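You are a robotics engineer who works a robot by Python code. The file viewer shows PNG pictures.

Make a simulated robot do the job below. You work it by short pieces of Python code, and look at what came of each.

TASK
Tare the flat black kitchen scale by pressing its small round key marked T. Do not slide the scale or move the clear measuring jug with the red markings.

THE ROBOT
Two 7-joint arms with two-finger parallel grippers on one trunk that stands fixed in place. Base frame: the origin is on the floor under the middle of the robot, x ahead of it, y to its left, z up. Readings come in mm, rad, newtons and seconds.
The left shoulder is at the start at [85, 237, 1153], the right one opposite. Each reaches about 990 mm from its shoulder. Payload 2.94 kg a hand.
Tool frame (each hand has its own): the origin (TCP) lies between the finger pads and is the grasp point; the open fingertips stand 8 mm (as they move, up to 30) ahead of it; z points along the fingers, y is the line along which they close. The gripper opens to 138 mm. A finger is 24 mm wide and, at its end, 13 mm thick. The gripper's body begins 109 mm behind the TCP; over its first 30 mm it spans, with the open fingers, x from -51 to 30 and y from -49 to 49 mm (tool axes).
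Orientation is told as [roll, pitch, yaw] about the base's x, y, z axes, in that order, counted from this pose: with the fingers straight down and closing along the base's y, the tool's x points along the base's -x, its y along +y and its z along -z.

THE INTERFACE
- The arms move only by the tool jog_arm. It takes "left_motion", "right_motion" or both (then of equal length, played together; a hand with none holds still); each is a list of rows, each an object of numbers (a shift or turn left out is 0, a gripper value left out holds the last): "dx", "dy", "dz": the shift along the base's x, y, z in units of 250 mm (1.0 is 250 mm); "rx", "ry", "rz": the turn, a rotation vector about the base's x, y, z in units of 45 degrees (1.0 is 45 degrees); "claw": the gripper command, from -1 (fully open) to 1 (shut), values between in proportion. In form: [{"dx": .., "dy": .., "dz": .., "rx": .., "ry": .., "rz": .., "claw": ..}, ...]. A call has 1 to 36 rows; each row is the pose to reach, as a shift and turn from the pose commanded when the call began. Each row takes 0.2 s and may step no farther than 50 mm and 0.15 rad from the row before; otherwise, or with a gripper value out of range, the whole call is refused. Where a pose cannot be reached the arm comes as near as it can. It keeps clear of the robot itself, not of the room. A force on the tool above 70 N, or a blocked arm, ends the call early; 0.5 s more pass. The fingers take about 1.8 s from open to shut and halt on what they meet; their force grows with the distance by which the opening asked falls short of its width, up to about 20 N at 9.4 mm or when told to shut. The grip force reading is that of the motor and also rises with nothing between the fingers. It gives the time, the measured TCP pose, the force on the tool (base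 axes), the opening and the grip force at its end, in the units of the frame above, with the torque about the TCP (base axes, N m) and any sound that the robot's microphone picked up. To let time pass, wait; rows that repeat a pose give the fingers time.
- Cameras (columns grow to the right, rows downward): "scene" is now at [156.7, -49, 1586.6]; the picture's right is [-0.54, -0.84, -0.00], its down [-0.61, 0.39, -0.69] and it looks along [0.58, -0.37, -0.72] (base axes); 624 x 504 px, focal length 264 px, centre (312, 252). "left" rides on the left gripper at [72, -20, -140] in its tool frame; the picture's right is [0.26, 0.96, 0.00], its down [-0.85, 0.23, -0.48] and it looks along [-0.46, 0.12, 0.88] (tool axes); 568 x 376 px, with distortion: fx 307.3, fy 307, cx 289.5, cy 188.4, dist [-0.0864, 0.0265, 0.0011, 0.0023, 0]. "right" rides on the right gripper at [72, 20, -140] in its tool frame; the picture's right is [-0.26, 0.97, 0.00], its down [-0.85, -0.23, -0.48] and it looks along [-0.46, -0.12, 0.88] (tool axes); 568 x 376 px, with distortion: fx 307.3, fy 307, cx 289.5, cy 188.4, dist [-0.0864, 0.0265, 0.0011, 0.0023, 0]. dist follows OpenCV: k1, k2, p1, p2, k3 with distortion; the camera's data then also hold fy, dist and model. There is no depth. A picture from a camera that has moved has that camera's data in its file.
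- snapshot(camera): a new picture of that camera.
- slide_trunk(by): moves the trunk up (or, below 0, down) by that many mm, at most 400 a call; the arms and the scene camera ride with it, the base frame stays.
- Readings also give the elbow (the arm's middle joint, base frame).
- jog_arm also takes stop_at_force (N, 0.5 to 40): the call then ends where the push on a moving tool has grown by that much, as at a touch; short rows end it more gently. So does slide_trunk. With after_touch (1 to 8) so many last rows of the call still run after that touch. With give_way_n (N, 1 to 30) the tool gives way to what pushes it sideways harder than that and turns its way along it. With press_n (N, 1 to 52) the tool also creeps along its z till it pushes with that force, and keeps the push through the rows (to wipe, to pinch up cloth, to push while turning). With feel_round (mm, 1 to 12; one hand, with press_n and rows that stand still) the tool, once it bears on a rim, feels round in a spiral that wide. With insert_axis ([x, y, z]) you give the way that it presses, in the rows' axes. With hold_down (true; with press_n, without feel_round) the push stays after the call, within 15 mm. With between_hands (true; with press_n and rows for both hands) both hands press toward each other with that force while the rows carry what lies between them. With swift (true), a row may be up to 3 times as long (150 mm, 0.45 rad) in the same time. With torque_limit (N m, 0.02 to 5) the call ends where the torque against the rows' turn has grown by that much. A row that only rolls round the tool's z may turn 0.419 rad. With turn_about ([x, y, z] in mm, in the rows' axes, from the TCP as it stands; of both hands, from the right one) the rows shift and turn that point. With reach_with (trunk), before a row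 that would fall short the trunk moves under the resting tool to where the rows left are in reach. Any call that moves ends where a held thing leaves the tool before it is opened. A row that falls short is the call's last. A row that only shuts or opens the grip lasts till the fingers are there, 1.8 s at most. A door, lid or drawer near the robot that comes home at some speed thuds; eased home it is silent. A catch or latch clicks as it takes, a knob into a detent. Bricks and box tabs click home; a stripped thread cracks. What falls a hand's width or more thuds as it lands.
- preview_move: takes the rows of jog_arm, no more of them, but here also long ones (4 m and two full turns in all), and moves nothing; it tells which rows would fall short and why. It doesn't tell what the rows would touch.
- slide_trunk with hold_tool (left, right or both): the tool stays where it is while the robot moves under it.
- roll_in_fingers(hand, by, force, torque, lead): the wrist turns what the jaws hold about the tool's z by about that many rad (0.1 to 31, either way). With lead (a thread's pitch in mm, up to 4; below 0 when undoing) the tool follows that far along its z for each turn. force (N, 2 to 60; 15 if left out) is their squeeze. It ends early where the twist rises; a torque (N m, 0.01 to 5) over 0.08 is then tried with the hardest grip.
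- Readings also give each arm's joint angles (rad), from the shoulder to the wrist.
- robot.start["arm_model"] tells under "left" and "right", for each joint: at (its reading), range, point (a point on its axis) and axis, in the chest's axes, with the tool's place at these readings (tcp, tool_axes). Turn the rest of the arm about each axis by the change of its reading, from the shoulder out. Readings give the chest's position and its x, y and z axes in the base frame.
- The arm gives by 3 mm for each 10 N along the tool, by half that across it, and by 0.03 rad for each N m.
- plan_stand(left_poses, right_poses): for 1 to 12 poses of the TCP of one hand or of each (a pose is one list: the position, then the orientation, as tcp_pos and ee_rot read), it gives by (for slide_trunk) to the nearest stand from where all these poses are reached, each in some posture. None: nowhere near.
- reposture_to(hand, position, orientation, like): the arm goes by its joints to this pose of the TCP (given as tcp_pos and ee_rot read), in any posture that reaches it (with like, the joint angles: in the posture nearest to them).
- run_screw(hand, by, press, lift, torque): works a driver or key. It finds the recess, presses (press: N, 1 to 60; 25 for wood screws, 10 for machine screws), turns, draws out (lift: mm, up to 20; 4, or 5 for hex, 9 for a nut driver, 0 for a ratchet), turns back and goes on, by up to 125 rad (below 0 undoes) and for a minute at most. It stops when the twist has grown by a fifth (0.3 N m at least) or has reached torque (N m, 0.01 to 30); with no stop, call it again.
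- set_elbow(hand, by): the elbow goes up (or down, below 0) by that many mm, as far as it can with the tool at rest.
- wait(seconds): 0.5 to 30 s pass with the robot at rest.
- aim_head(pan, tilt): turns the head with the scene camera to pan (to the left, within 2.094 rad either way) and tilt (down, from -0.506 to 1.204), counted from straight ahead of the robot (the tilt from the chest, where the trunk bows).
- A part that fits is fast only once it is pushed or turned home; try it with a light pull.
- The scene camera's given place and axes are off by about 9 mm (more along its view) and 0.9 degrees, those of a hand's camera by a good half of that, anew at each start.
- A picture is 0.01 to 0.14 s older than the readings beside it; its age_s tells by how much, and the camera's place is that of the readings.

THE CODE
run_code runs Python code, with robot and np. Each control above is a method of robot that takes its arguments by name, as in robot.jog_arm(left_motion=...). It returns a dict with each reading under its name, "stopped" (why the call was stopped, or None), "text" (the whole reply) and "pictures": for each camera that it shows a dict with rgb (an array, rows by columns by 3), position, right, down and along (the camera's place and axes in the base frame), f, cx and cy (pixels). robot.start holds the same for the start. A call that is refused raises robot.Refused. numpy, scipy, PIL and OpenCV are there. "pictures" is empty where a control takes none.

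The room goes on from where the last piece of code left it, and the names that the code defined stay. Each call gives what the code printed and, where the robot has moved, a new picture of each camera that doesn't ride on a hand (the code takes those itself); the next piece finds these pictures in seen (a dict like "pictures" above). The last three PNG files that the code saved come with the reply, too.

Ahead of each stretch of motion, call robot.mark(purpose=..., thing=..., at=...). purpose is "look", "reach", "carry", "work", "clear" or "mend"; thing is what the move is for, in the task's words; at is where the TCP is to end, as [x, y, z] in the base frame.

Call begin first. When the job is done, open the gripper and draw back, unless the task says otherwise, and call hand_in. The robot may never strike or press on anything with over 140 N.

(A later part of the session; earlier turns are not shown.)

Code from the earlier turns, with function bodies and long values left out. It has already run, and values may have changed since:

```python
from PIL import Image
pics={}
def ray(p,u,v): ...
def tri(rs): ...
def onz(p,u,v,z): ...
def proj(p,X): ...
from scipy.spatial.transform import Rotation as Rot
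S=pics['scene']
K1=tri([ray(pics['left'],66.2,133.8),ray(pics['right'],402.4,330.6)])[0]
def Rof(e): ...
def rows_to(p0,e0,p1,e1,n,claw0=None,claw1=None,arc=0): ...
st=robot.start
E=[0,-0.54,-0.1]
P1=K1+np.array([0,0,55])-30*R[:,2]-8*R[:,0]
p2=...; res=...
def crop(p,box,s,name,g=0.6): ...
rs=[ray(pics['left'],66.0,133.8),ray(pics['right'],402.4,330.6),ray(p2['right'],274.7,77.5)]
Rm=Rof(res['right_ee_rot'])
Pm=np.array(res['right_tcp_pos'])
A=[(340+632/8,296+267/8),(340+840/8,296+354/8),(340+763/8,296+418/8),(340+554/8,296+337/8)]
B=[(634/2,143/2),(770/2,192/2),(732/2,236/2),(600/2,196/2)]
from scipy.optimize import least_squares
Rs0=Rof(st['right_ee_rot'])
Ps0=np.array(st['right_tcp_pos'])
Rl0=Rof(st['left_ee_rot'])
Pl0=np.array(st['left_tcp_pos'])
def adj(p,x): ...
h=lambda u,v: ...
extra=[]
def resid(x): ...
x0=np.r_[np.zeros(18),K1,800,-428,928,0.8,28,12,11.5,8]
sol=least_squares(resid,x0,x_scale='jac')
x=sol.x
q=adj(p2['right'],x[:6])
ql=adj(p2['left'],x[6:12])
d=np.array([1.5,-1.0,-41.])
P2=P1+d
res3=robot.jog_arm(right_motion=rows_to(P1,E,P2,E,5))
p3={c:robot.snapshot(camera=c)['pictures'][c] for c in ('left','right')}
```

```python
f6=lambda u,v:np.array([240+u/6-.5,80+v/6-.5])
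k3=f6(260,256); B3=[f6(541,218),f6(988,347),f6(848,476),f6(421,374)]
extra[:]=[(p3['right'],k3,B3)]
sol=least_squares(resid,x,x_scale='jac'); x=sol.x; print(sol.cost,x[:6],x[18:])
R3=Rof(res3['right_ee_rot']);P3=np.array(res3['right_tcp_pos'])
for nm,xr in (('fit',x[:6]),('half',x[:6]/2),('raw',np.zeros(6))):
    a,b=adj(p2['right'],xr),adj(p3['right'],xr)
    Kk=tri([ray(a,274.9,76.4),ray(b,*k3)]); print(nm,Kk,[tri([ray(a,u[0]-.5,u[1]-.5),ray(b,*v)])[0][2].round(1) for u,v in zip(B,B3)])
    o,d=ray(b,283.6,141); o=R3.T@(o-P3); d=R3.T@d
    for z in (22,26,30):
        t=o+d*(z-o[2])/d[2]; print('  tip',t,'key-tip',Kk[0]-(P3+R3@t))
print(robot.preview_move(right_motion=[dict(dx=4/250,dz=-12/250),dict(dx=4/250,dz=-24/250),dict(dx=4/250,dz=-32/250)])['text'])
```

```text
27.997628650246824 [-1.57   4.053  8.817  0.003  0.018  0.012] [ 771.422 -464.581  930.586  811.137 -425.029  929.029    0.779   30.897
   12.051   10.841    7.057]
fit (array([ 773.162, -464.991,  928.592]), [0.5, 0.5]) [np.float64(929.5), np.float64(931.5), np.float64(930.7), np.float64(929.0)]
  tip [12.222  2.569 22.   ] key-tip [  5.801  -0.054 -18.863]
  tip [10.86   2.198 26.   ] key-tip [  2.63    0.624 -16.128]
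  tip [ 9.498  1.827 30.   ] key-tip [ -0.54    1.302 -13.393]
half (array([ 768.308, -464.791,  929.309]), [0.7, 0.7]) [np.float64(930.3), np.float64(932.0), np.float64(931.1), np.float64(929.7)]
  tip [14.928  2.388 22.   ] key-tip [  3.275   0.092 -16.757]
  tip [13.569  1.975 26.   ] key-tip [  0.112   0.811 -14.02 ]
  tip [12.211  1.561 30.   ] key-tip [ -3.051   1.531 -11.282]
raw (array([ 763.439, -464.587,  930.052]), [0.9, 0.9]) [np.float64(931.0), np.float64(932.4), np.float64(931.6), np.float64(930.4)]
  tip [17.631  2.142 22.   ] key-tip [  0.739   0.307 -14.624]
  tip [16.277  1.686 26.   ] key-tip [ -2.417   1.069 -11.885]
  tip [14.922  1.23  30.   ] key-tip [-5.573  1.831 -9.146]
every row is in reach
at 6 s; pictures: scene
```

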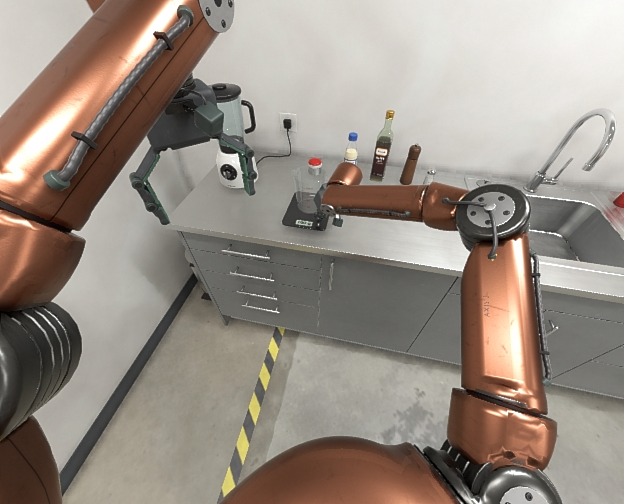

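```python
zs=[-3,-6,-8.5,-10.5]+list(np.arange(-11.7,-26,-1.2))
rows=[dict(dx=min(3,1.0*(i+1))/250,dy=min(.6,.2*(i+1))/250,dz=float(z)/250) for i,z in enumerate(zs)]
rows+=[dict(dx=3/250,dy=.6/250,dz=0.),dict(dx=3/250,dy=.6/250,dz=10/250)]
robot.mark(purpose='work',thing="the scale's round key marked T",at=[float(v) for v in P3+[3,.6,-18]])
res4=robot.jog_arm(right_motion=rows,stop_at_force=5,after_touch=2); print(res4['text'])
p4={c:robot.snapshot(camera=c)['pictures'][c] for c in ('left','right')}
crop(p4['right'],(0,0,568,376),2,'r.png',0.8)
crop(p4['left'],(10,110,90,175),12,'l.png')
```

```text
t: 9.8
left_tcp_pos: [580.0, -101.2, 1300.3]
left_ee_rot: [-0.001, 0.001, 0.001]
left_ft_force: [0.6, 1.1, -0.1]
left_torque: [0.01, -0.01, 0.02]
left_width: 138.2
left_grip_force: 0.1
left_joint angles: [2.47, 0.29, -1.382, 0.651, 2.197, -2.009, 1.037]
left_elbow: [347.1, 116.5, 1391.7]
right_tcp_pos: [772.2, -466.1, 992.3]
right_ee_rot: [0.004, -0.539, -0.101]
right_ft_force: [0.4, -0.4, 0.3]
right_torque: [0.03, 0.0, 0.0]
right_width: 0.1
right_grip_force: 15.0
right_joint angles: [-1.035, 2.508, 0.972, 1.426, 1.815, -0.773, 0.628]
right_elbow: [291.3, -488.0, 1290.2]
right joints allow a turn about the tool's z of: [2.443, -3.665]
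a touch in row 12; it went on from row 17
trunk travel left (down, up): [-291.0, 443.0]
chest position: [45.9, 0.4, 1119.2]
chest axes: [[0.9916, 0.0001, -0.1292], [0.0, 1.0, 0.0005], [0.1292, -0.0005, 0.9916]]
head pan, tilt: [-0.572, 0.81]
heard: click
at 10 s; pictures: scene, r.png, l.png
```

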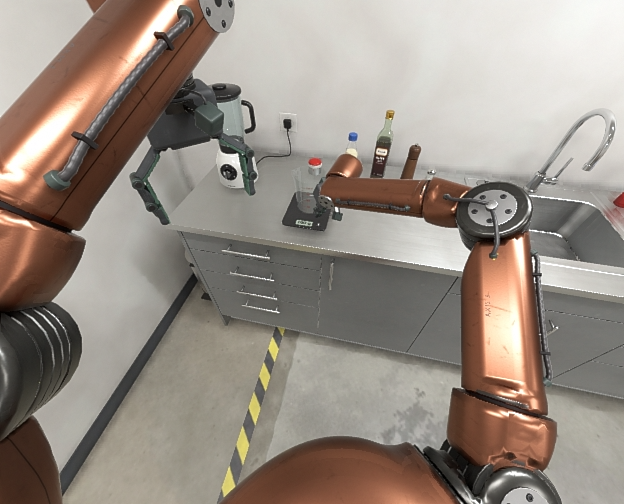

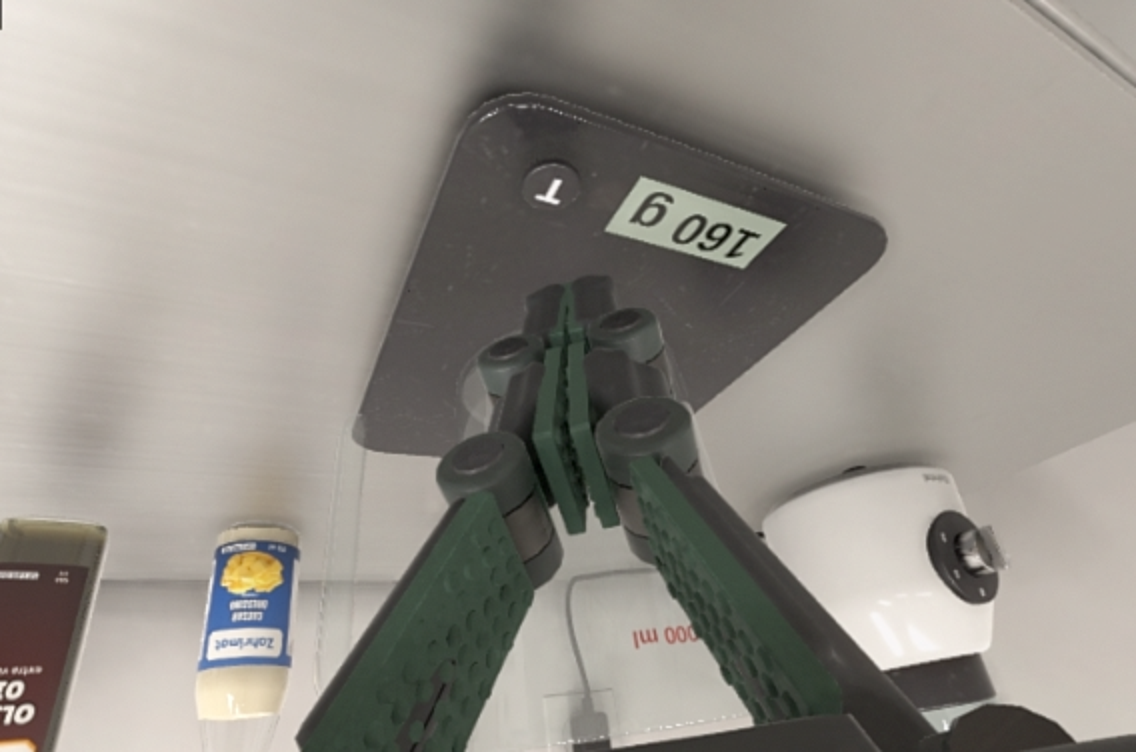

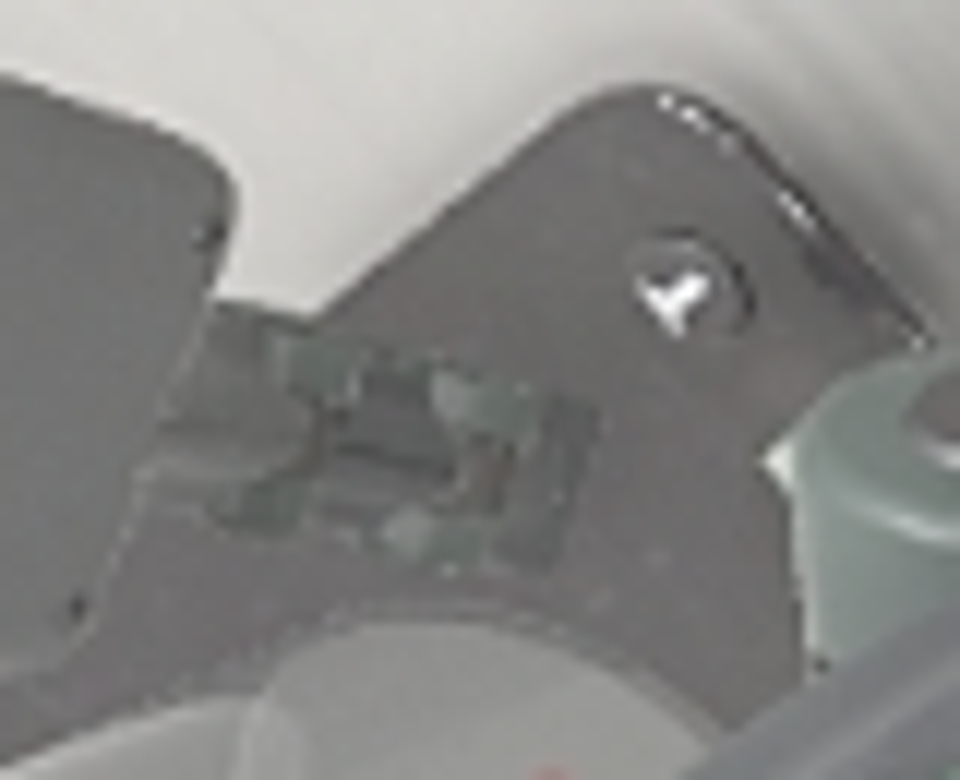

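```python
r5=robot.wait(seconds=1.5); print(r5['t'],r5['text'][-120:])
p5=robot.snapshot(camera='right')['pictures']['right']
crop(p5,(0,0,568,376),2,'r.png',0.8)
```

```text
11.3 2]
chest axes: [[0.9916, 0.0001, -0.1292], [0.0, 1.0, 0.0004], [0.1292, -0.0004, 0.9916]]
head pan, tilt: [-0.572, 0.81]
at 11 s; pictures: scene, r.png
```

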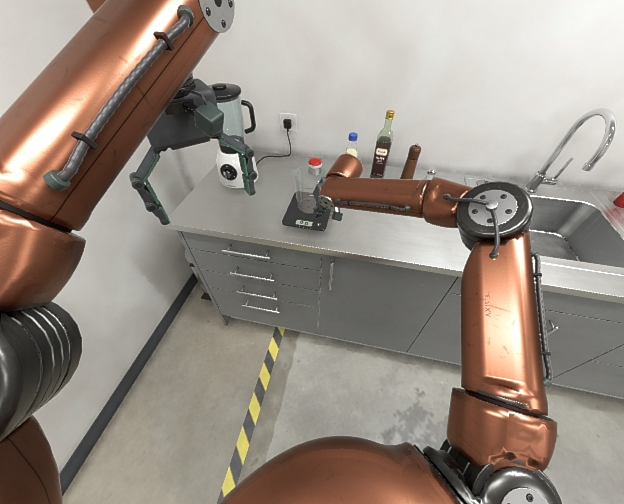

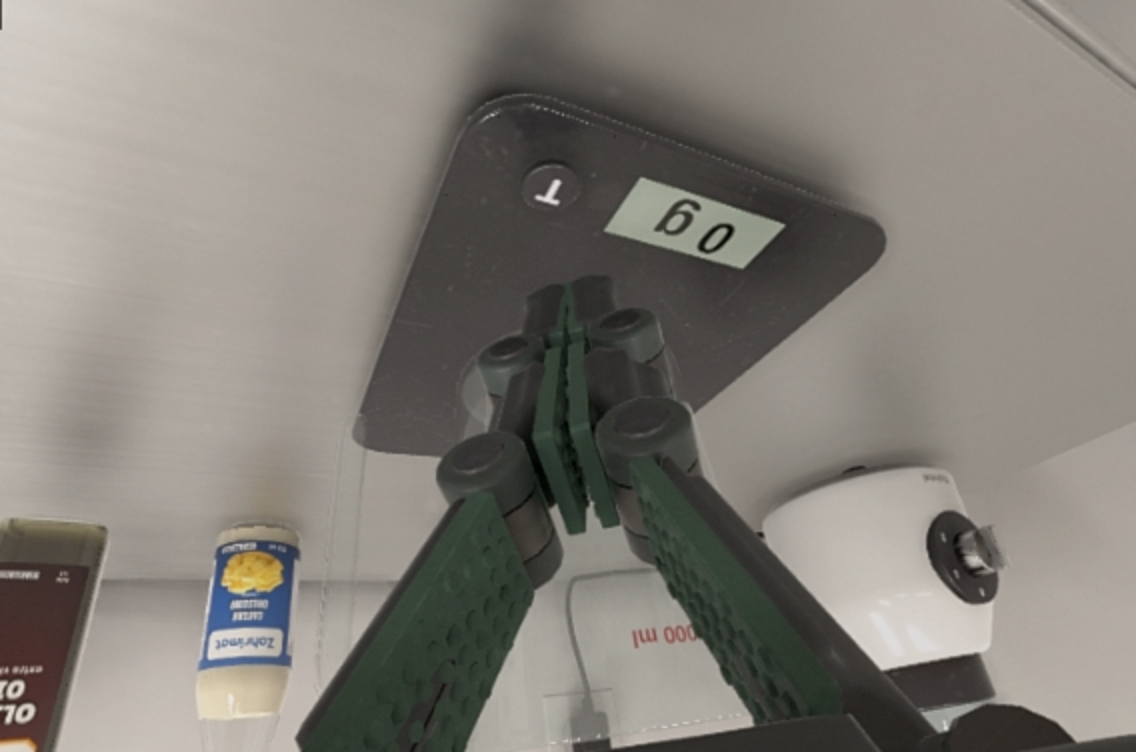

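```python
Pn=np.array(r5['right_tcp_pos']); Pe=Pn+[-160,0,110]
rows=rows_to(Pn,E,Pe,E,10)
for i,r in enumerate(rows): r['claw']=float(np.clip(1-2*(i-1)/5,-1,1))
tx=robot.preview_move(right_motion=rows)['text']; print(tx)
if tx.startswith('every row'):
    robot.mark(purpose='clear',thing='the flat black kitchen scale',at=[float(v) for v in Pe])
    r6=robot.jog_arm(right_motion=rows); print(r6['text'])
    p6={c:robot.snapshot(camera=c)['pictures'][c] for c in ('scene','left','right')}
    crop(p6['right'],(0,0,568,376),2,'r.png',0.8)
    a=np.hstack([pics['scene']['rgb'][140:250,250:370],p6['scene']['rgb'][140:250,250:370]])
    b=np.hstack([pics['left']['rgb'][100:210,0:120],p6['left']['rgb'][100:210,0:120]])
    Image.fromarray(np.vstack([a,b])).resize((1200,1100),Image.BICUBIC).save('cmp.png')
```

```text
every row is in reach
t: 13.8
left_tcp_pos: [579.9, -101.2, 1300.3]
left_ee_rot: [-0.001, 0.001, 0.001]
left_ft_force: [0.9, -0.3, 0.2]
left_torque: [-0.02, -0.01, -0.03]
left_width: 138.2
left_grip_force: 0.0
left_joint angles: [2.47, 0.29, -1.382, 0.651, 2.197, -2.009, 1.037]
left_elbow: [347.1, 116.5, 1391.7]
right_tcp_pos: [611.1, -466.4, 1102.3]
right_ee_rot: [0.003, -0.542, -0.102]
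right_ft_force: [-0.3, -0.8, 0.4]
right_torque: [-0.03, -0.03, -0.03]
right_width: 137.7
right_grip_force: 0.0
right_joint angles: [-0.581, 2.054, 0.951, 1.96, 1.67, -1.164, 0.78]
right_elbow: [143.2, -576.7, 1287.1]
right joints allow a turn about the tool's z of: [2.094, -3.665]
trunk travel left (down, up): [-291.0, 443.0]
chest position: [45.8, 0.4, 1119.2]
chest axes: [[0.9916, 0.0001, -0.1291], [0.0, 1.0, 0.0005], [0.1291, -0.0005, 0.9916]]
head pan, tilt: [-0.572, 0.81]
at 14 s; pictures: scene, r.png, cmp.png
```

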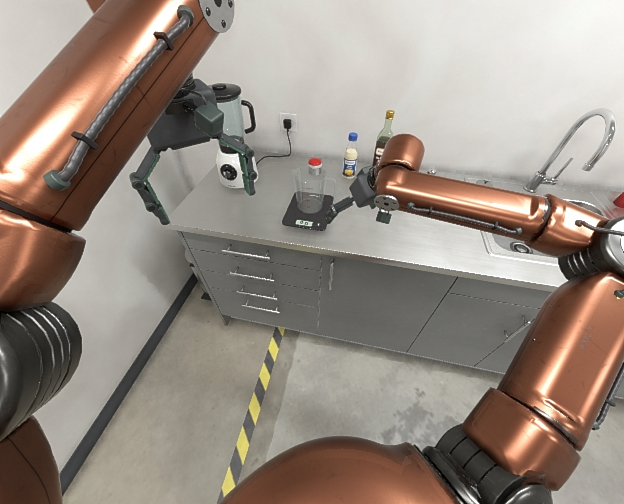

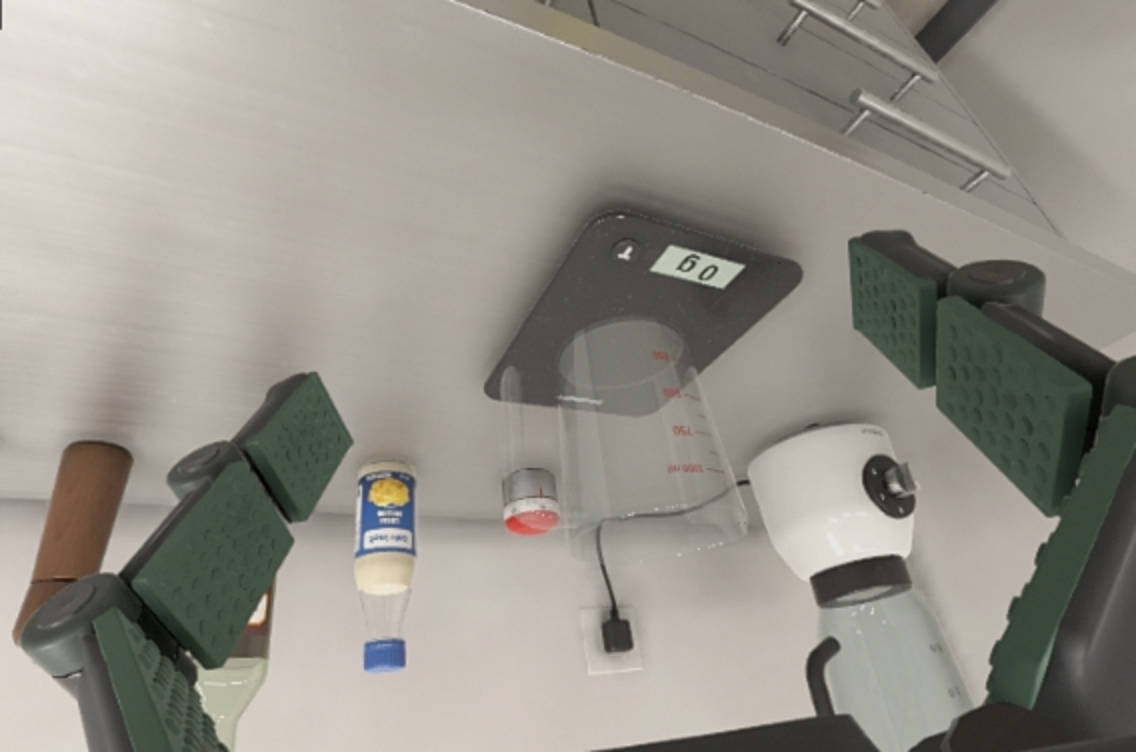

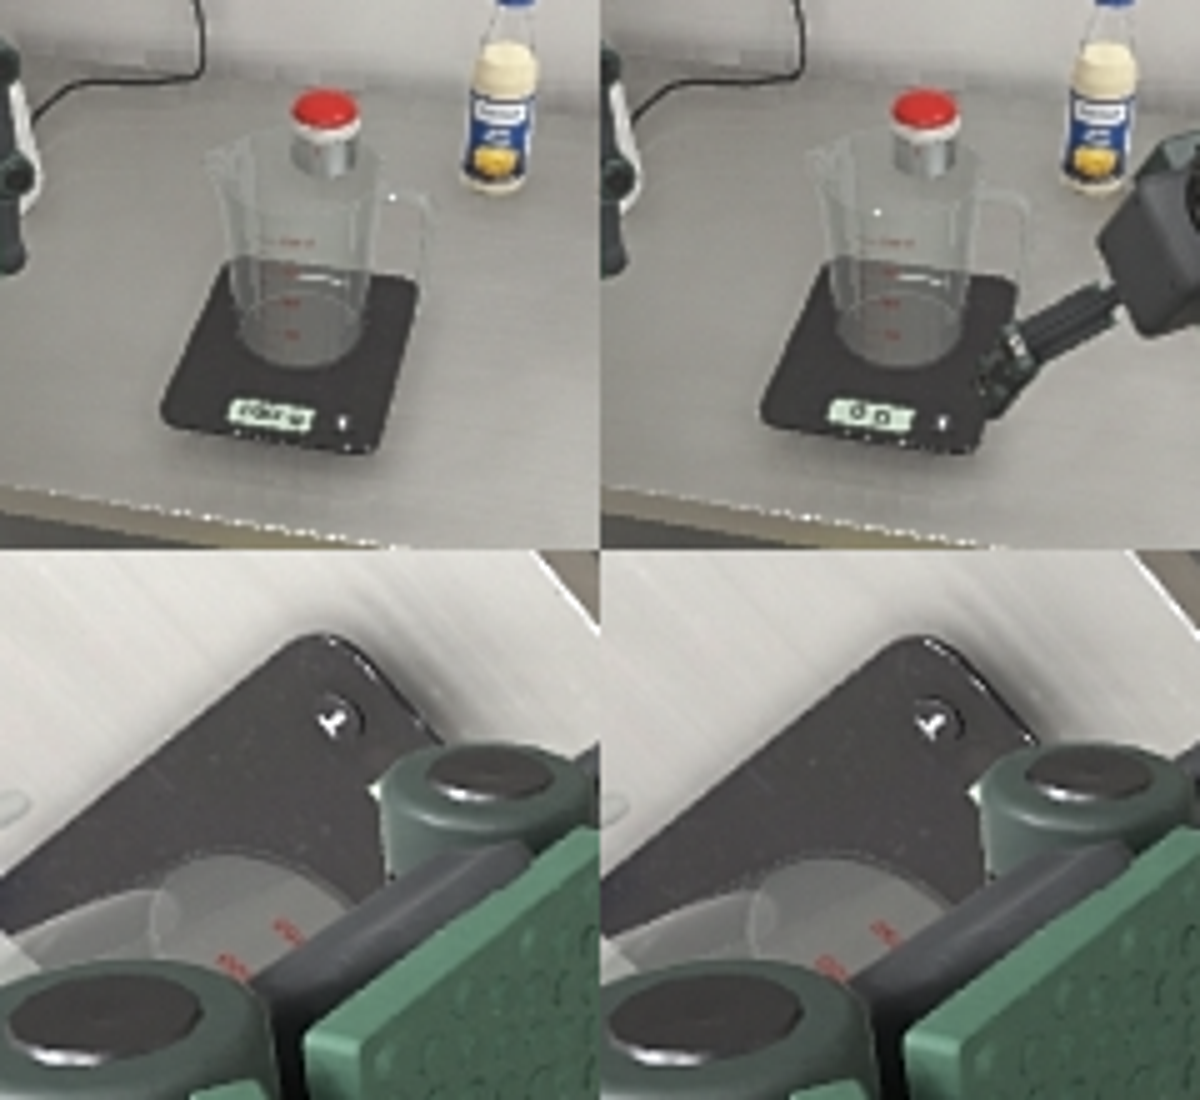

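Request:
hand_in()

```text
Handed in.
```

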